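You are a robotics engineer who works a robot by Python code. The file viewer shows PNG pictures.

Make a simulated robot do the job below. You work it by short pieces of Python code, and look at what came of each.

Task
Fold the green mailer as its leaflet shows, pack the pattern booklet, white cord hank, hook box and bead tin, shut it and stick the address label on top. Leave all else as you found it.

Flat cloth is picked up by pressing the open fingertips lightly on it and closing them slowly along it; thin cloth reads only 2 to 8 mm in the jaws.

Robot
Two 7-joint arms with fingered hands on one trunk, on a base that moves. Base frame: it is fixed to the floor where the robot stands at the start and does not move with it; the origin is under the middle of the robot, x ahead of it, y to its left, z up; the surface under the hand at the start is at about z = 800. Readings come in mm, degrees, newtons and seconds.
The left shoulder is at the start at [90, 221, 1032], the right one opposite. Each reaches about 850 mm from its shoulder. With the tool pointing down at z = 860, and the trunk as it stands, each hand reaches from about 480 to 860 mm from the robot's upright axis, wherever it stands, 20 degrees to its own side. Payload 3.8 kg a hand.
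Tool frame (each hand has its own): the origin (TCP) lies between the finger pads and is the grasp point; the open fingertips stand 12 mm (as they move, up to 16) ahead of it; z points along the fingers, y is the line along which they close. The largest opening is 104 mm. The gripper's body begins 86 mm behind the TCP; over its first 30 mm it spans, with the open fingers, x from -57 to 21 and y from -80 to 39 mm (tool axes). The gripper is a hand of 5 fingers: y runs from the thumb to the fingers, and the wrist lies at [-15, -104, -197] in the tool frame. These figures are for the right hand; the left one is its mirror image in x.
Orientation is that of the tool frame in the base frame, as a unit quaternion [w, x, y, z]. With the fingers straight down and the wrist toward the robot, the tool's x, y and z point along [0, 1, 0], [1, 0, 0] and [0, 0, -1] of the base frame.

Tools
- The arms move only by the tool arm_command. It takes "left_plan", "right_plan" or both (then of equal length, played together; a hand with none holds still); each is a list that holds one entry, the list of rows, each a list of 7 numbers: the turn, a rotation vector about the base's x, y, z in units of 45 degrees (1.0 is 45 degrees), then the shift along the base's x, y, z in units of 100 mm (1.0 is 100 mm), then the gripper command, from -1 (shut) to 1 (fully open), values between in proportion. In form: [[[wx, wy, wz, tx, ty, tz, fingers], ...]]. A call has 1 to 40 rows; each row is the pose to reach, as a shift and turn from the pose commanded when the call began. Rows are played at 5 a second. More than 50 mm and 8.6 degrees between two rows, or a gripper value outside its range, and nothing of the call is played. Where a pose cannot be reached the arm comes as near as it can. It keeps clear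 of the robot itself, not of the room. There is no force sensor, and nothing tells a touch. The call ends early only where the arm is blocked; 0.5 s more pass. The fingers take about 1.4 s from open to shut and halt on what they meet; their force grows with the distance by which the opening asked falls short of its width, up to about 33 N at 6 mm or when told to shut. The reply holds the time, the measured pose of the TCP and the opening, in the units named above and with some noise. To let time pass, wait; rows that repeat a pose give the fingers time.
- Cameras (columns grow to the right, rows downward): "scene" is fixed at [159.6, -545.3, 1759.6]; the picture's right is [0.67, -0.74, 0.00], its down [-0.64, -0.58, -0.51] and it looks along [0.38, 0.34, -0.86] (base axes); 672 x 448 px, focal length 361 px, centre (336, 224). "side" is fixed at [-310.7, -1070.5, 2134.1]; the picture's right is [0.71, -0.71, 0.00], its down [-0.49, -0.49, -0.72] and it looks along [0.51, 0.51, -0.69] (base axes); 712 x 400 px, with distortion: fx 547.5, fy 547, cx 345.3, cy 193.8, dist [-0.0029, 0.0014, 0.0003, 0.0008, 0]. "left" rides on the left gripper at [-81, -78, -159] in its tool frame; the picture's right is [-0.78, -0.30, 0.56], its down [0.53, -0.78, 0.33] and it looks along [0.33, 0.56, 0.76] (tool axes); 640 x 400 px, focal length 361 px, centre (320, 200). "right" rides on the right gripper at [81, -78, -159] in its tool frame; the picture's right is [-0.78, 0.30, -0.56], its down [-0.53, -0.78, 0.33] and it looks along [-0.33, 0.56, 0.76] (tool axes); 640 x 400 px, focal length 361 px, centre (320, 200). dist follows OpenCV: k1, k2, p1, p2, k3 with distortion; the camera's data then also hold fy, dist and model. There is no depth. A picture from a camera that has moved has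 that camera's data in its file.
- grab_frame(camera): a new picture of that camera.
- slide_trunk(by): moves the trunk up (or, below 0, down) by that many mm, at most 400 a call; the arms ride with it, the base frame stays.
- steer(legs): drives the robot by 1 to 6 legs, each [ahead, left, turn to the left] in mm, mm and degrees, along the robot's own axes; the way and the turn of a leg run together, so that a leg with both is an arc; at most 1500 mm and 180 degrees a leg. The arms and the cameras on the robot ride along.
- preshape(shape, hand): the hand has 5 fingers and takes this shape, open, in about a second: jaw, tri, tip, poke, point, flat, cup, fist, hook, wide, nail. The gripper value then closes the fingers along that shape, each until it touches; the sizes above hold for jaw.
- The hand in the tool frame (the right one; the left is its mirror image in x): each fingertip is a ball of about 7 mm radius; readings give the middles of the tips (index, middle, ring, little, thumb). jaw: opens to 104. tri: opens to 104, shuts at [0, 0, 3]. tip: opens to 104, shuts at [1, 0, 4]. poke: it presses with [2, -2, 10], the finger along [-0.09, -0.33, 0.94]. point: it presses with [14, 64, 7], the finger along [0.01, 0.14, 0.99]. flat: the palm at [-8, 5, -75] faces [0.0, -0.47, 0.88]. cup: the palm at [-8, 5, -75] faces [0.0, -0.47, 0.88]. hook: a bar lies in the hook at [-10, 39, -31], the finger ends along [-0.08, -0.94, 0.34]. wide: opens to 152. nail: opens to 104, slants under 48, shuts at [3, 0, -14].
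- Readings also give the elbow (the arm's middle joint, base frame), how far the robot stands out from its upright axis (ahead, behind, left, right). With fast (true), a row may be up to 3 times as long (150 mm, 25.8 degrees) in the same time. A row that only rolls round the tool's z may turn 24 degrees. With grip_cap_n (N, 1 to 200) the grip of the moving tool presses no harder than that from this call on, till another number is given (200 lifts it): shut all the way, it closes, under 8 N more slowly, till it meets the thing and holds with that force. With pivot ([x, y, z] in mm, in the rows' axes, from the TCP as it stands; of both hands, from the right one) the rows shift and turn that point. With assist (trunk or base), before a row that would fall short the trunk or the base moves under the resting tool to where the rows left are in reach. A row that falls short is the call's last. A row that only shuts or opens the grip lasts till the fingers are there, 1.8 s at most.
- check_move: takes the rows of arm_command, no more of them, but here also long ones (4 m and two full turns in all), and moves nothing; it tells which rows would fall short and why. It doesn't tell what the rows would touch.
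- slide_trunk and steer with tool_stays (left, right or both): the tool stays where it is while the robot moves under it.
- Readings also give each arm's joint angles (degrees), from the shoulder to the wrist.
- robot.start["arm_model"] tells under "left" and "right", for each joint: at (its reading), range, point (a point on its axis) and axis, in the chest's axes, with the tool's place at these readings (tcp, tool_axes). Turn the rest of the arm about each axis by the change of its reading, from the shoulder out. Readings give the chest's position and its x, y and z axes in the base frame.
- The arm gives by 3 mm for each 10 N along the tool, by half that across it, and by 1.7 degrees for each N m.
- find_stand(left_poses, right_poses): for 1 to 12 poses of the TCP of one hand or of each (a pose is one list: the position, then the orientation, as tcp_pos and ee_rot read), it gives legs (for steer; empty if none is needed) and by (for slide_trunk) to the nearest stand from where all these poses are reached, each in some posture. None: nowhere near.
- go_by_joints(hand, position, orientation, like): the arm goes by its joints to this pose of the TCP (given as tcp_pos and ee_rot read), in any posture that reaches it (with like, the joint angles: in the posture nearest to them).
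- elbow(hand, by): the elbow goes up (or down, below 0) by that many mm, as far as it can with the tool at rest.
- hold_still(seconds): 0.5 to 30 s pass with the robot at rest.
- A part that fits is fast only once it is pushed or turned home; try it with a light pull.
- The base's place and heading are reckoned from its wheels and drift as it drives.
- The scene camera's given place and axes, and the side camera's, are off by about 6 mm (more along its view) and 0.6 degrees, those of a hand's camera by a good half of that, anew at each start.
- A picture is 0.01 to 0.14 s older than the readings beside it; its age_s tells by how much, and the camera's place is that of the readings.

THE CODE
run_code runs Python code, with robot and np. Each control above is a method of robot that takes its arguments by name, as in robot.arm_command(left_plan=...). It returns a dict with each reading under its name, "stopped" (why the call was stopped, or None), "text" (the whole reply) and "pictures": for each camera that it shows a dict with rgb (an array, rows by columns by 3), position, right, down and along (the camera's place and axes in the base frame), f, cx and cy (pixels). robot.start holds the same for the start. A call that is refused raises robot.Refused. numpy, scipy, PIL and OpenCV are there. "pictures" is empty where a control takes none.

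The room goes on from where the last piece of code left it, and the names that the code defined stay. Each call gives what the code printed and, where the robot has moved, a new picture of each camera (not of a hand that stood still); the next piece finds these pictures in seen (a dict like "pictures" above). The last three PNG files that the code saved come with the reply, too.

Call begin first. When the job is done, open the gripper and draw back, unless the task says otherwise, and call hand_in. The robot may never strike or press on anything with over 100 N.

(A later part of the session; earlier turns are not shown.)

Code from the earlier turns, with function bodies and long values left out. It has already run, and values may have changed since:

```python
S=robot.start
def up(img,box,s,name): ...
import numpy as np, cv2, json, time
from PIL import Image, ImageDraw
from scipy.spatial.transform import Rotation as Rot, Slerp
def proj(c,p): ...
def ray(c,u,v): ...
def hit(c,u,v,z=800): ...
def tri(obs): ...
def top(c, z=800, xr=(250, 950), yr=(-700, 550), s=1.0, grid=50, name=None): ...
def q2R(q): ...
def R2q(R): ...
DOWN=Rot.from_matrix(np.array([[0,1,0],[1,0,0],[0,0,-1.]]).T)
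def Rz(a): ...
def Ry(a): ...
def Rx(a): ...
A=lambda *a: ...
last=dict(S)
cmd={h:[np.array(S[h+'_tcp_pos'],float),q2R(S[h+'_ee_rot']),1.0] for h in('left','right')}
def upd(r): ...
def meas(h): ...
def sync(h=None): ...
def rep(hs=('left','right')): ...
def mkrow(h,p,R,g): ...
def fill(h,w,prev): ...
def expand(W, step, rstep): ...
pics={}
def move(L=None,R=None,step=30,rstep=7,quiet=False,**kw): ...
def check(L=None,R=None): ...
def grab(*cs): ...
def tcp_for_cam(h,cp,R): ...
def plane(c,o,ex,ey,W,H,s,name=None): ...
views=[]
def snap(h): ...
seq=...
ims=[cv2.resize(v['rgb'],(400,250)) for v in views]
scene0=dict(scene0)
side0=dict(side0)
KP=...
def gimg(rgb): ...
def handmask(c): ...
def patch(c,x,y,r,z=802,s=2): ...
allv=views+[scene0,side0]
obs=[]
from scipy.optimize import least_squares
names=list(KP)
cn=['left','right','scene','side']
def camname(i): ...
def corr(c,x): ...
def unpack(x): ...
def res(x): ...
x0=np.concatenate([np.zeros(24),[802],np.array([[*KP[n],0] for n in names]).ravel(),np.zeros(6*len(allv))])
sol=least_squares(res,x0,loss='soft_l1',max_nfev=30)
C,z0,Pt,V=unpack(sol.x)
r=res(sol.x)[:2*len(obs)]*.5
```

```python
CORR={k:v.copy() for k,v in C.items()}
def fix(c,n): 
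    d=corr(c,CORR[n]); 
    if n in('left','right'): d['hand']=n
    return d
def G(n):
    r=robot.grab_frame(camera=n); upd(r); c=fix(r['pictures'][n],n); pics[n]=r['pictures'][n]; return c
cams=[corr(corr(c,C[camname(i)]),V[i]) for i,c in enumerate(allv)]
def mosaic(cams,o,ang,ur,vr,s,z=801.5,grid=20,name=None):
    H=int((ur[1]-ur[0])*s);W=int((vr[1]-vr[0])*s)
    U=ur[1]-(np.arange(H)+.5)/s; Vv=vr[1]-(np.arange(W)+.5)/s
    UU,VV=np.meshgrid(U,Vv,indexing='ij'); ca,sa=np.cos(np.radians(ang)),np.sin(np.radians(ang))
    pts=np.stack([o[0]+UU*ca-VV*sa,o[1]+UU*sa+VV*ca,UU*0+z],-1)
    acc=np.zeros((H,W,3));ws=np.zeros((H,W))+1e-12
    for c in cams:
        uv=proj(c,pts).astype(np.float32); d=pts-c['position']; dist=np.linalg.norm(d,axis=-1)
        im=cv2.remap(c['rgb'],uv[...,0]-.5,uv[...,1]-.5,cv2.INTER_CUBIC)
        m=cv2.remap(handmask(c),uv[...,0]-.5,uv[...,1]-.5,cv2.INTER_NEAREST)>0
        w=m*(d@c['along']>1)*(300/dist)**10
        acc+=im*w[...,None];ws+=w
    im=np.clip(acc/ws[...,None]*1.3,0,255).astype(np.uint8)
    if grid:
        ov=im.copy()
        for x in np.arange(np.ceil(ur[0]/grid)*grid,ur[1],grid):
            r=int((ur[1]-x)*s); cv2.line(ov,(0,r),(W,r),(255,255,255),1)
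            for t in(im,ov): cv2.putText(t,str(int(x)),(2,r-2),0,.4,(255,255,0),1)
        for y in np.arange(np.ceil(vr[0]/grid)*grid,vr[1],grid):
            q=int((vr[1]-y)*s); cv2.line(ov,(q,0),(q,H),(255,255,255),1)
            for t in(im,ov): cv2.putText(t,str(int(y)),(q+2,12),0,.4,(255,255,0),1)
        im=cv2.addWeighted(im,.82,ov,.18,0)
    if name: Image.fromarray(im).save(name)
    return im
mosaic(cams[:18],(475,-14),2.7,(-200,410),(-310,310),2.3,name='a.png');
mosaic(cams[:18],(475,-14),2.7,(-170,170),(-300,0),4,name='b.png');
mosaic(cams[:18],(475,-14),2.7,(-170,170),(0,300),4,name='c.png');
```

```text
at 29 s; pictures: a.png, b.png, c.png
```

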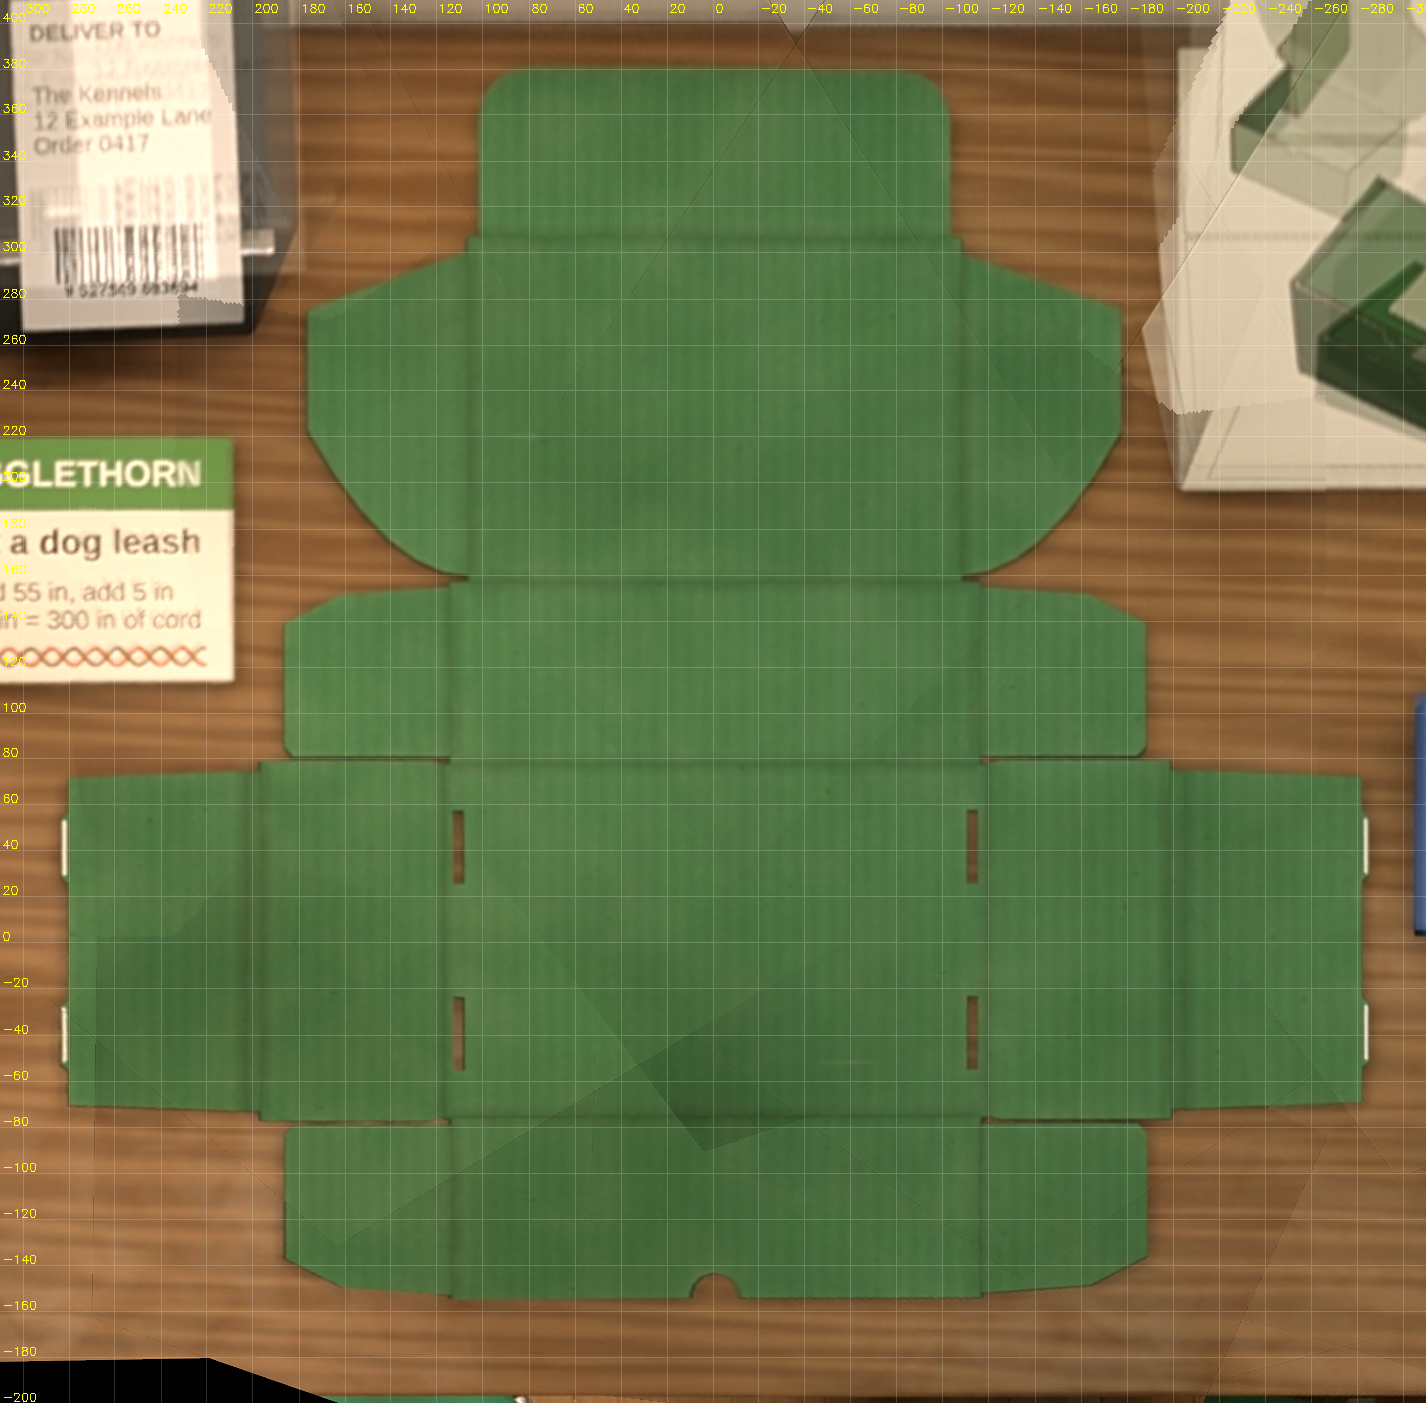

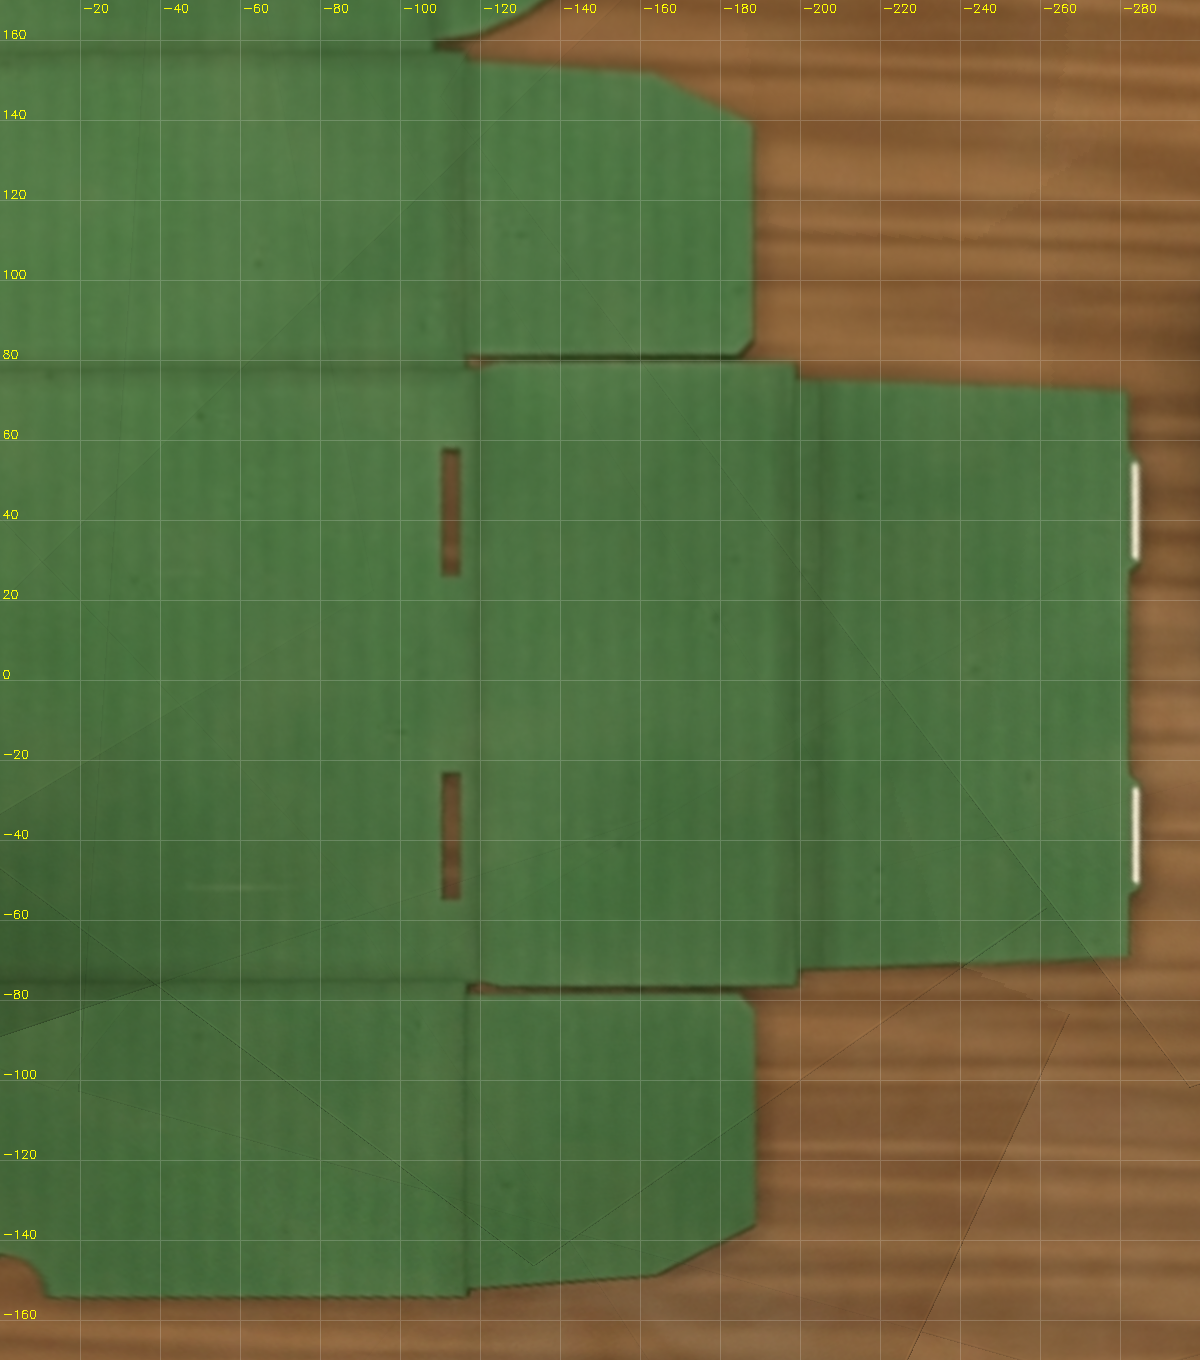

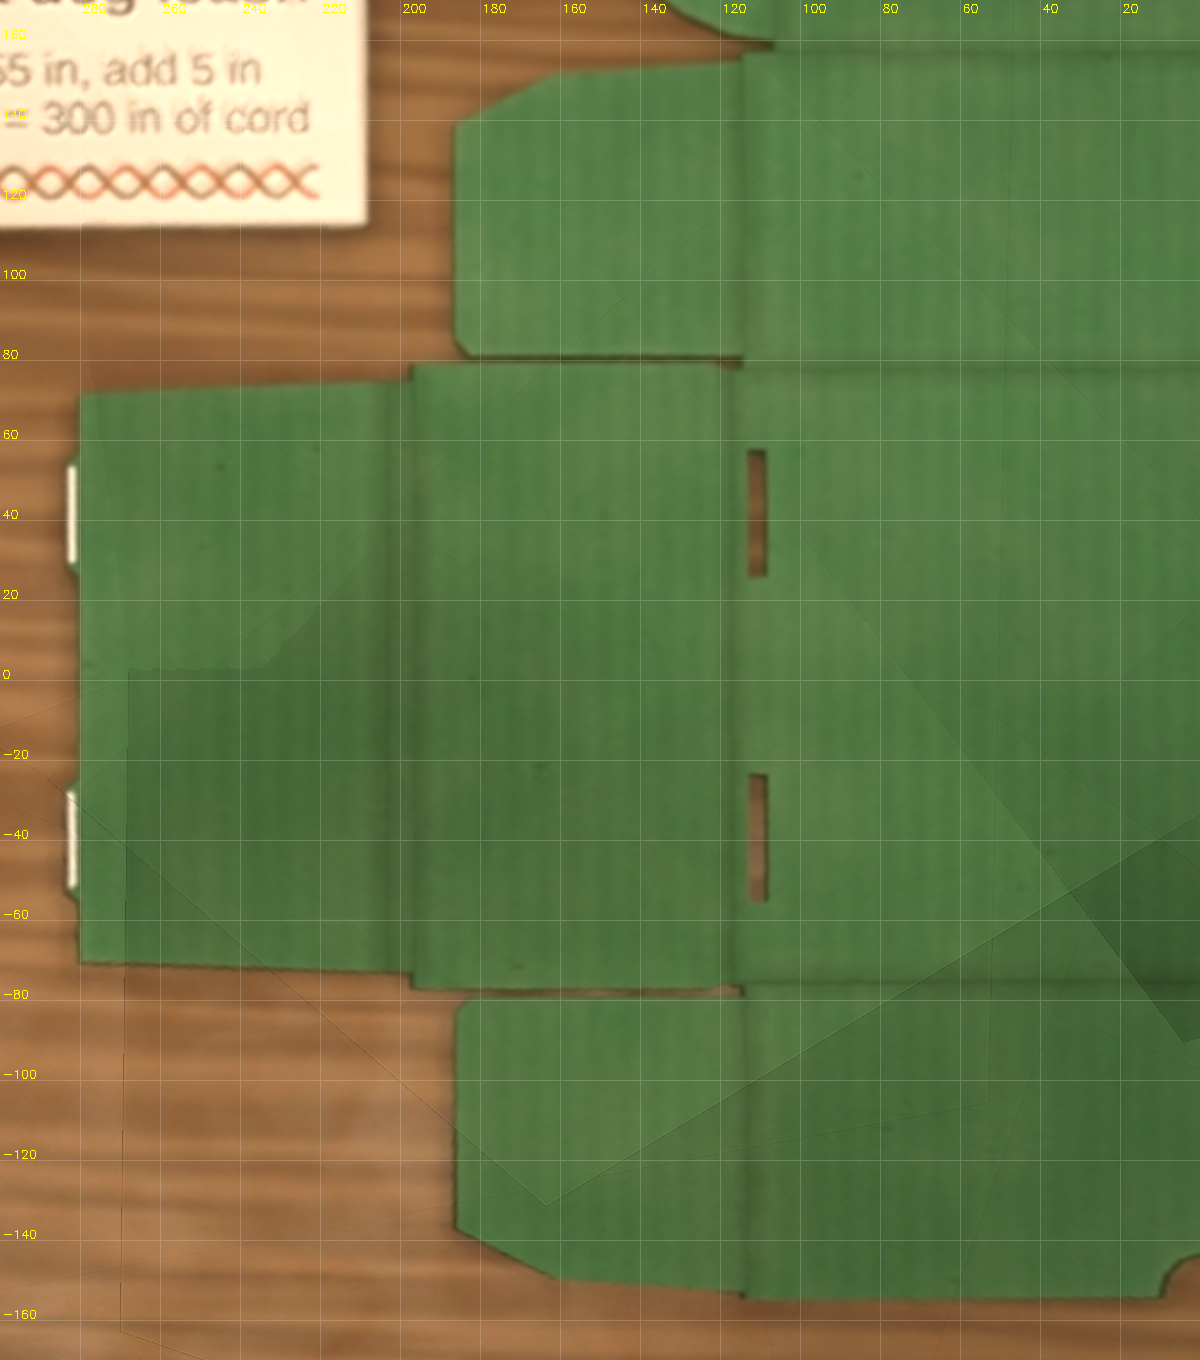

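```python
AM=S['arm_model']
def chest(): return np.array(last['chest position']),np.array(last['chest axes']).T
def fk(h,q,ch=None):
    m=AM[h]; Rm=np.eye(3); t=np.zeros(3); pts=[];axs=[]
    for i in range(7):
        p=np.array(m['point'][i]);a=np.array(m['axis'][i]);a=a/np.linalg.norm(a)
        pts.append(Rm@p+t);axs.append(Rm@a)
        Ri=Rot.from_rotvec(a*np.radians(q[i]-m['at'][i])).as_matrix()
        t=t+Rm@(p-Ri@p); Rm=Rm@Ri
    cp,cR=ch or chest()
    return cp+cR@(Rm@np.array(m['tcp'])+t), cR@Rm@np.array(m['tool_axes']).T, np.array(pts)@cR.T+cp, np.array(axs)@cR.T
def ik(h,p,R,q0=None,ch=None,it=60):
    q=np.array(q0 if q0 is not None else last[h+'_joint angles'],float); rg=np.array(AM[h]['range']); Rt=R.as_matrix()
    for _ in range(it):
        pp,RR,pts,axs=fk(h,q,ch)
        e=np.r_[(p-pp),200*Rot.from_matrix(Rt@RR.T).as_rotvec()]
        J=np.vstack([np.cross(axs,pp-pts).T,200*axs.T])
        if np.linalg.norm(e)<.3 and _>8: break
        mid=rg.mean(1);half=(rg[:,1]-rg[:,0])/2; u=(q-mid)/half
        w=1/(1+(8*u**6))
        Jw=J*w; Ji=w[:,None]*J.T@np.linalg.inv(Jw@J.T+25*np.eye(6))
        en=np.linalg.norm(e); dq=Ji@(e*min(1,80/max(en,1e-9)))+(np.eye(7)-Ji@J)@(-0.15*u**7)
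        q=np.clip(q+np.degrees(dq),rg[:,0],rg[:,1])
    pp,RR,pts,axs=fk(h,q,ch)
    return q,np.linalg.norm(p-pp),np.degrees(Rot.from_matrix(Rt@RR.T).magnitude()),pts
for h in('left','right'):
    print(fk(h,last[h+'_joint angles'])[0],last[h+'_tcp_pos'])
print(last['chest position'],last['robot x, y, heading'])
def move(L=None,R=None,step=30,rstep=7,quiet=False,**kw):
    W={}
    if L is not None: W['left']=L if isinstance(L,list) else [L]
    if R is not None: W['right']=R if isinstance(R,list) else [R]
    E=expand(W,step,rstep); n=len(next(iter(E.values()))); i=0; r=None
    while i<n:
        j=min(n,i+40)
        for h in E:
            for k in range(i,j):
                if np.degrees((E[h][k][1]*cmd[h][1].inv()).magnitude())>170: j=k;break
        args={h+'_plan':[[mkrow(h,*w) for w in E[h][i:j]]] for h in E}
        r=upd(robot.arm_command(**args,**kw)); last['mtext']=r['text']
        pics.update(r['pictures'])
        for h in E: cmd[h]=list(E[h][j-1])
        head=r['text'].split('clock:')[0].strip()
        if r['stopped'] or 'short' in head or 'reach' in head:
            print('!!',r['stopped'],head); rep(E.keys())
            for h in E: sync(h)
            raise RuntimeError('move ended early')
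        if head and not quiet: print('msg:',head)
        i=j
    if not quiet: rep(E.keys())
    return True
r=upd(robot.go_by_joints(hand='right',position=[520,-330,1040],orientation=R2q(Rz(30)*DOWN),like=[108,76,-65,100,100,-81,-16])); print(r['text']); sync('right')
```

```text
[ 561.91713813  397.24802717 1002.81059894] [561.8, 398.5, 1002.2]
[504.00461306 -95.42192957 998.37612157] [504.4, -94.5, 998.5]
[50.8, -0.8, 1046.6] [-1.2, -0.2, 0.2]
clock: 33.5
left_tcp_pos: [561.8, 398.7, 1002.3]
left_ee_rot: [0.0, 0.866, 0.499, 0.0]
left_finger_gap: 103.8
left_shape: jaw
left_fingertips: [[-5.7, 57.8, 2.3], [10.8, 59.1, 4.6], [27.7, 60.1, -0.6], [43.9, 56.7, -19.4], [0.7, -58.9, 1.4]]
left_joint angles: [106.5, 75.4, -63.1, 87.9, 99.7, -81.7, -15.9]
left_elbow: [188.1, 495.9, 1051.7]
right_tcp_pos: [519.9, -330.4, 1040.2]
right_ee_rot: [0.001, 0.499, 0.866, 0.0]
right_finger_gap: 103.5
right_shape: jaw
right_fingertips: [[5.9, 58.6, 3.0], [-11.8, 58.4, 3.7], [-27.7, 59.3, 0.5], [-43.0, 57.7, -18.6], [0.4, -59.0, 2.6]]
right_joint angles: [103.6, 75.1, -52.5, 101.5, 98.1, -87.4, -1.4]
right_elbow: [187.8, -497.4, 1050.2]
trunk travel left (down, up): [-125.0, 331.0]
robot x, y, heading: [-1.2, -0.2, 0.2]
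stands out: [643.0, 316.0, 557.0, 566.0]
chest position: [50.4, -0.8, 1046.7]
chest axes: [[0.9608, 0.0, -0.2772], [0.0, 1.0, 0.0], [0.2772, 0.0, 0.9608]]
at 34 s; pictures: scene, right, side
```

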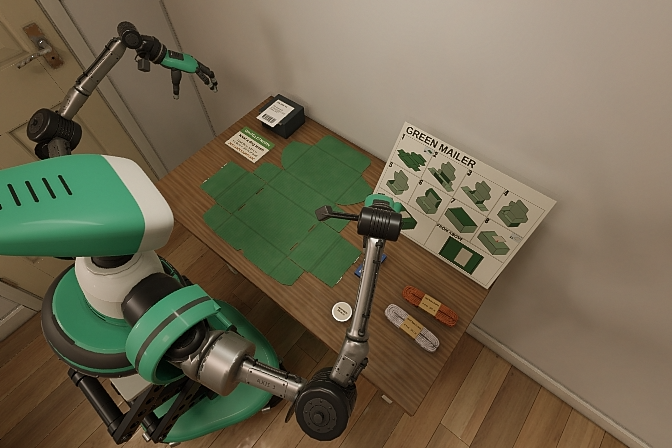

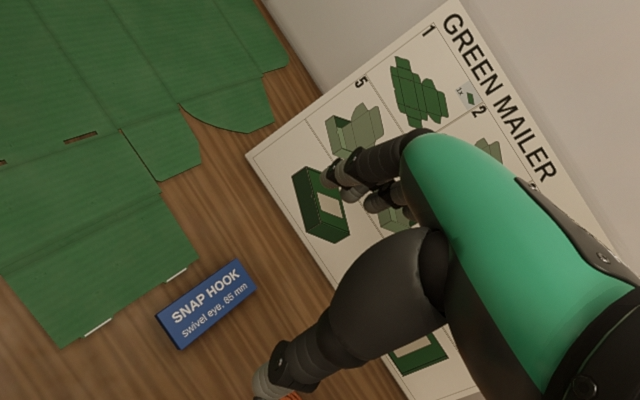

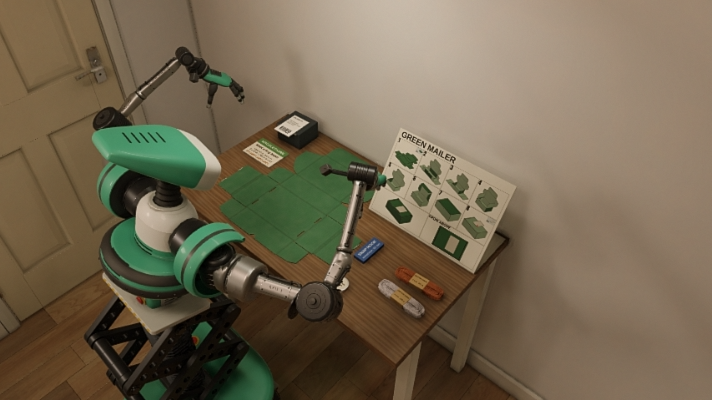

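```python
RL=Rz(-90)*Ry(-60)*DOWN
pl=A(581,-17,1048)
print(ik('left',pl,RL)[:3], ik('right',A(500,-150,1020),DOWN)[:3])
move(L=[(A(560,200,1060),Rz(-60)*Ry(-30)*DOWN),(pl,RL)],R=[(A(500,-250,1020),DOWN),(A(500,-150,1020),DOWN)])
def shape(h,s):
    r=upd(robot.preshape(shape=s,hand=h)); cmd[h][2]=1.0; return r
def grip(h,g,n=1,**kw):
    w=[(None,None,g)]*n
    return move(**{('L' if h=='left' else 'R'):w},quiet=True,**kw)
def side_view(c,h,s=3,x=0):
    p,R=meas(h); M=R.as_matrix()
    im=plane(c,p+M@A(x,130,-150),-M[:,1],M[:,2],230,180,s).copy()
    for t in last[h+'_fingertips']:
        q=proj(c,p+M@np.array(t)); d=ray(c,*q); o=p+M@A(x,0,0); w=c['position']+d*((o-c['position'])@M[:,0])/(d@M[:,0]); l=M.T@(w-p)
        cv2.circle(im,(int((130-l[1])*s),int((l[2]+150)*s)),2,(255,0,0),-1)
    for y in range(-100,131,20): cv2.line(im,(int((130-y)*s),0),(int((130-y)*s),8),(255,255,0),1); cv2.putText(im,str(y),(int((130-y)*s)-10,20),0,.35,(255,255,0),1)
    for z in range(-140,31,20): cv2.line(im,(0,int((z+150)*s)),(8,int((z+150)*s)),(255,255,0),1); cv2.putText(im,str(z),(10,int((z+150)*s)+4),0,.35,(255,255,0),1)
    return im
ims=[];SH={}
for sname,g in [('jaw',1),('jaw',-1),('nail',1),('nail',-.2),('nail',-.6),('nail',-1)]:
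    if last['right_shape']!=sname: shape('right',sname)
    grip('right',g,2); c=G('left'); im=side_view(c,'right',2.3); cv2.putText(im,f'{sname} {g}',(200,40),0,.6,(255,255,255),2); ims.append(im)
    print(sname,g,last['right_finger_gap'],last['right_fingertips']); SH[sname,g]=last['right_fingertips']
Image.fromarray(np.vstack([np.hstack(ims[:3]),np.hstack(ims[3:])])).save('a.png')
```

```text
(array([ 74.60024293,  27.35578945, -36.23380992,  81.71552678,
       133.37432   , -59.47818669, -61.18776337]), np.float64(0.12824279130229732), np.float64(0.025714739586551592)) (array([122.40628095,  54.98671475, -74.47171683, 120.34463531,
        79.07014847, -94.47290076,  63.34415125]), np.float64(0.0340709236801733), np.float64(0.009069354687455069))
left p [ 580.2  -15.  1047.3] err [-0.8  2.  -0.7] rerr [-0.1  0.3  0.1] gap 103.8 jaw J [80, 33, -45, 83, 143, -55, -65] elb [328, 361, 932]
right p [ 501.1 -151.9 1019.8] err [ 1.1 -1.9 -0.2] rerr [0.  0.  0.2] gap 103.5 jaw J [115, 53, -65, 120, 76, -100, 62] elb [284, -435, 1076]
jaw 1 103.5 [[5.9, 58.6, 3.0], [-11.8, 58.4, 3.7], [-27.7, 59.3, 0.5], [-43.0, 57.7, -18.6], [0.4, -59.0, 2.6]]
jaw -1 0.0 [[8.0, 2.8, 4.1], [-10.6, 1.6, 3.0], [-27.0, 3.9, -0.3], [-43.3, 6.1, -11.7], [0.4, -3.8, 2.0]]
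nail 1 94.5 [[1.2, 55.4, 3.9], [-9.0, -4.5, -47.2], [-24.7, -6.6, -54.9], [-35.9, -9.3, -61.3], [-0.1, -58.9, 0.5]]
nail -0.2 40.6 [[1.3, 27.2, -14.6], [-9.0, -4.5, -47.2], [-24.8, -7.0, -55.7], [-35.8, -8.2, -61.8], [1.2, -28.0, -15.0]]
nail -0.6 20.1 [[2.9, 17.0, -12.3], [-9.0, -4.5, -47.2], [-25.3, -6.9, -54.5], [-37.8, -8.2, -60.9], [1.7, -18.0, -14.6]]
nail -1 0.1 [[5.1, 3.2, -14.7], [-8.3, -3.9, -48.7], [-24.8, -6.8, -56.7], [-35.7, -8.1, -63.9], [3.4, -6.7, -14.8]]
at 50 s; pictures: scene, right, left, side, a.png
```

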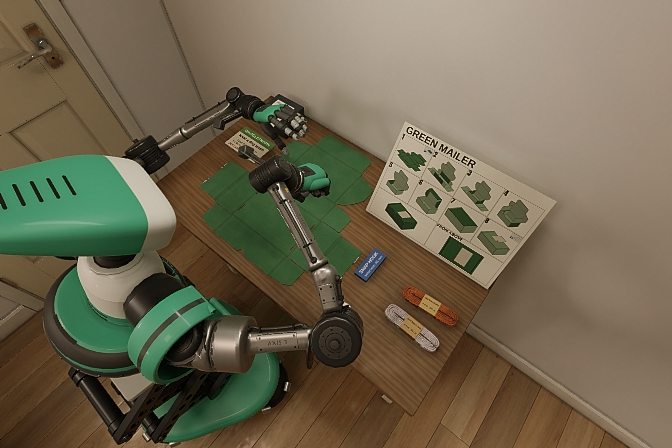

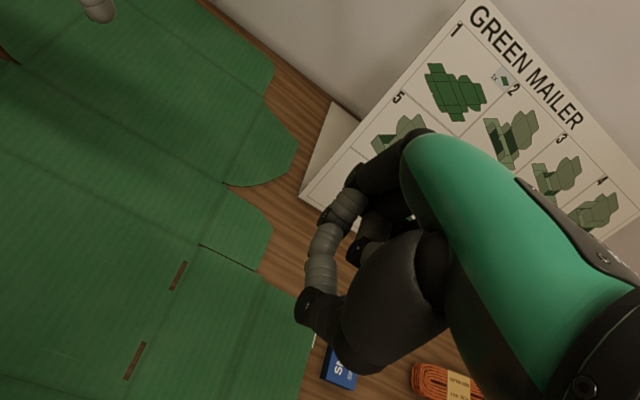

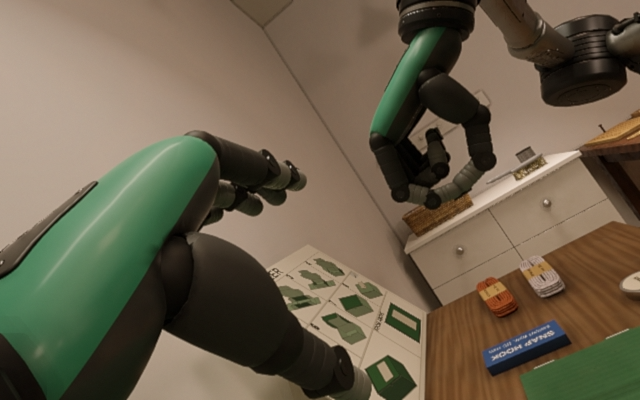

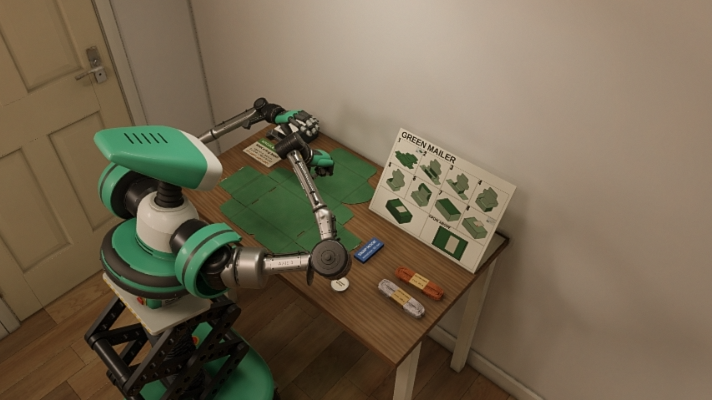

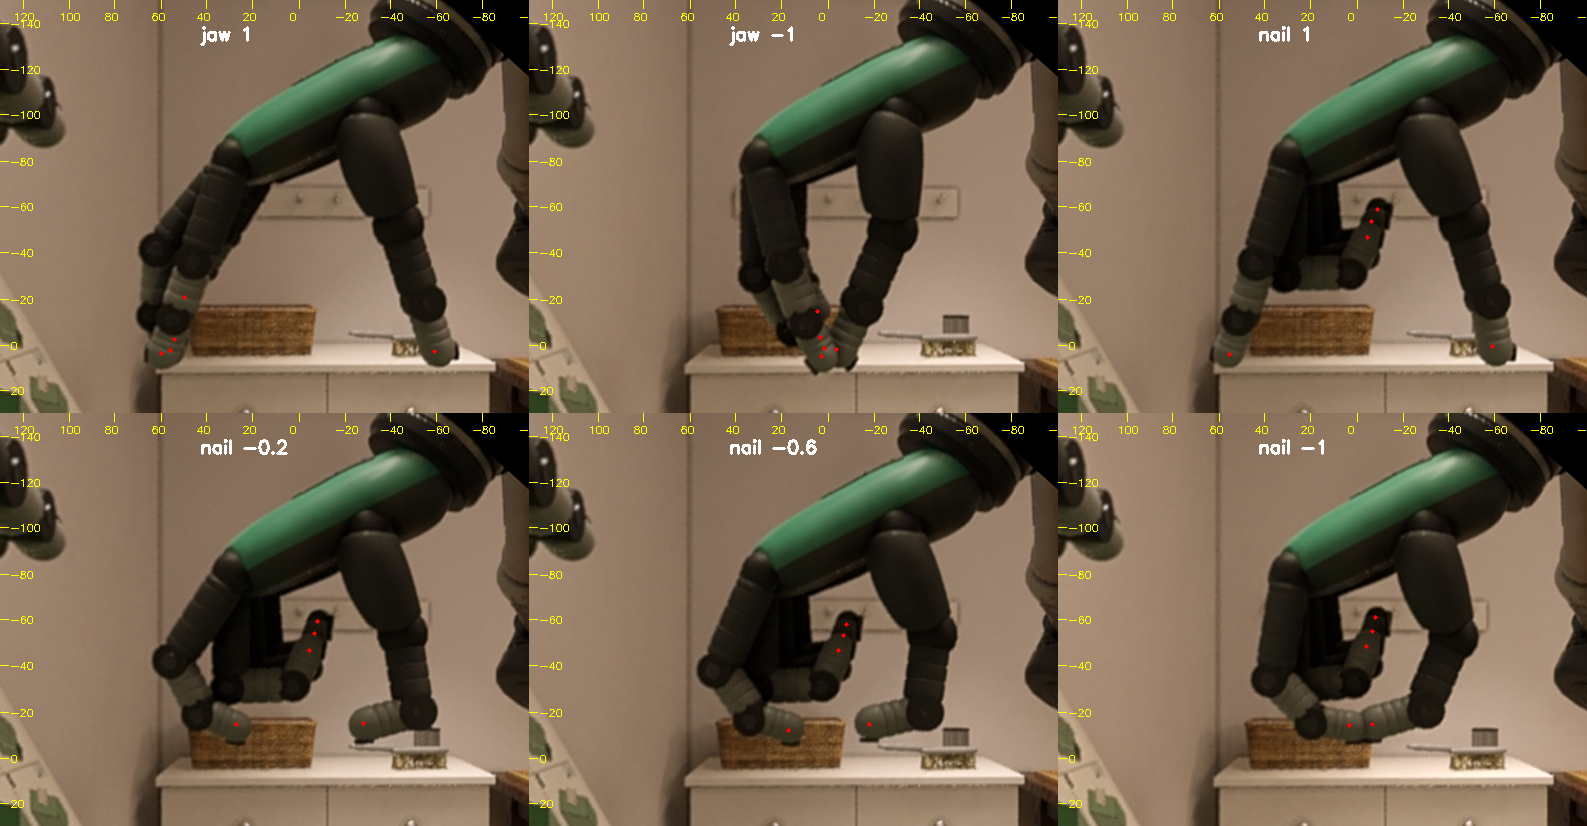

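```python
ims=[]
for sname,g in [('tip',-.5),('poke',1),('poke',-1),('point',1),('flat',1),('flat',0),('hook',1),('wide',1),('fist',1)]:
    if last['right_shape']!=sname: shape('right',sname)
    grip('right',g,2); c=G('left'); im=side_view(c,'right',2.3); cv2.putText(im,f'{sname} {g}',(200,40),0,.6,(255,255,255),2); ims.append(im)
    print(sname,g,last['right_finger_gap'],last['right_fingertips']); SH[sname,g]=last['right_fingertips']
Image.fromarray(np.vstack([np.hstack(ims[:3]),np.hstack(ims[3:6]),np.hstack(ims[6:])])).save('a.png')
shape('right','nail'); grip('right',-.2,2)
shape('left','fist')
move(R=(A(490,-75,1040),DOWN))
c=G('left'); p,R=meas('right'); M=R.as_matrix()
im=plane(c,p+M@A(0,70,-50),-M[:,1],M[:,2],140,60,10).copy()
for y in range(-70,71,10): cv2.line(im,(int((70-y)*10),0),(int((70-y)*10),600),(255,255,0),1); cv2.putText(im,str(y),(int((70-y)*10)+2,20),0,.5,(255,255,0),1)
for z in range(-50,11,10): cv2.line(im,(0,int((z+50)*10)),(1400,int((z+50)*10)),(255,255,0),1); cv2.putText(im,str(z),(10,int((z+50)*10)-2),0,.5,(255,255,0),1)
Image.fromarray(im).save('b.png'); print(last['right_fingertips'])
```

```text
tip -0.5 23.4 [[0.0, 18.4, 4.2], [-9.3, -3.8, -46.2], [-25.6, -6.4, -55.3], [-35.1, -7.4, -62.2], [0.3, -21.2, 3.4]]
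poke 1 0.0 [[3.1, -1.1, 1.8], [-9.0, -4.0, -46.7], [-25.0, -7.4, -54.9], [-36.8, -7.7, -62.2], [7.3, -4.1, -41.4]]
poke -1 0.0 [[3.6, 0.1, 3.1], [-9.0, -4.0, -46.7], [-25.0, -7.4, -54.9], [-36.8, -7.7, -62.2], [6.2, -4.2, -40.5]]
point 1 0.0 [[14.8, 63.7, 0.0], [-9.5, -6.5, -58.5], [-25.0, -10.1, -62.3], [-37.1, -11.1, -67.3], [18.5, 31.5, -27.2]]
flat 1 0.0 [[12.1, 96.6, -23.9], [-11.0, 104.5, -17.0], [-31.5, 98.3, -23.9], [-55.4, 76.3, -36.1], [41.0, 55.8, -47.1]]
flat 0 0.0 [[12.1, 96.6, -23.9], [-11.1, 103.0, -16.0], [-31.5, 98.3, -23.9], [-55.4, 76.3, -36.1], [41.0, 55.8, -47.1]]
hook 1 40.2 [[7.6, 33.8, -16.6], [-9.6, 37.2, -9.5], [-27.8, 31.1, -15.7], [-46.3, 22.1, -29.9], [48.6, 48.1, -42.2]]
wide 1 152.0 [[5.3, 82.9, -13.4], [-10.4, 83.4, -12.5], [-27.1, 82.6, -16.8], [-46.5, 77.4, -35.9], [0.8, -83.5, -15.5]]
fist 1 0.0 [[5.0, -4.6, -58.4], [-9.7, -6.5, -57.4], [-24.9, -10.5, -62.4], [-37.3, -9.0, -67.0], [20.2, 18.8, -18.3]]
right p [ 490.5  -73.5 1039. ] err [ 0.5  1.5 -1. ] rerr [-0.3  0.2  0. ] gap 43.3 nail J [120, 39, -68, 115, 77, -104, 71] elb [325, -379, 1103]
[[1.1, 28.1, -14.1], [-9.8, -4.7, -47.1], [-25.7, -6.9, -56.6], [-35.8, -8.4, -61.9], [0.8, -29.3, -14.9]]
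at 75 s; pictures: scene, right, left, side, a.png, b.png
```

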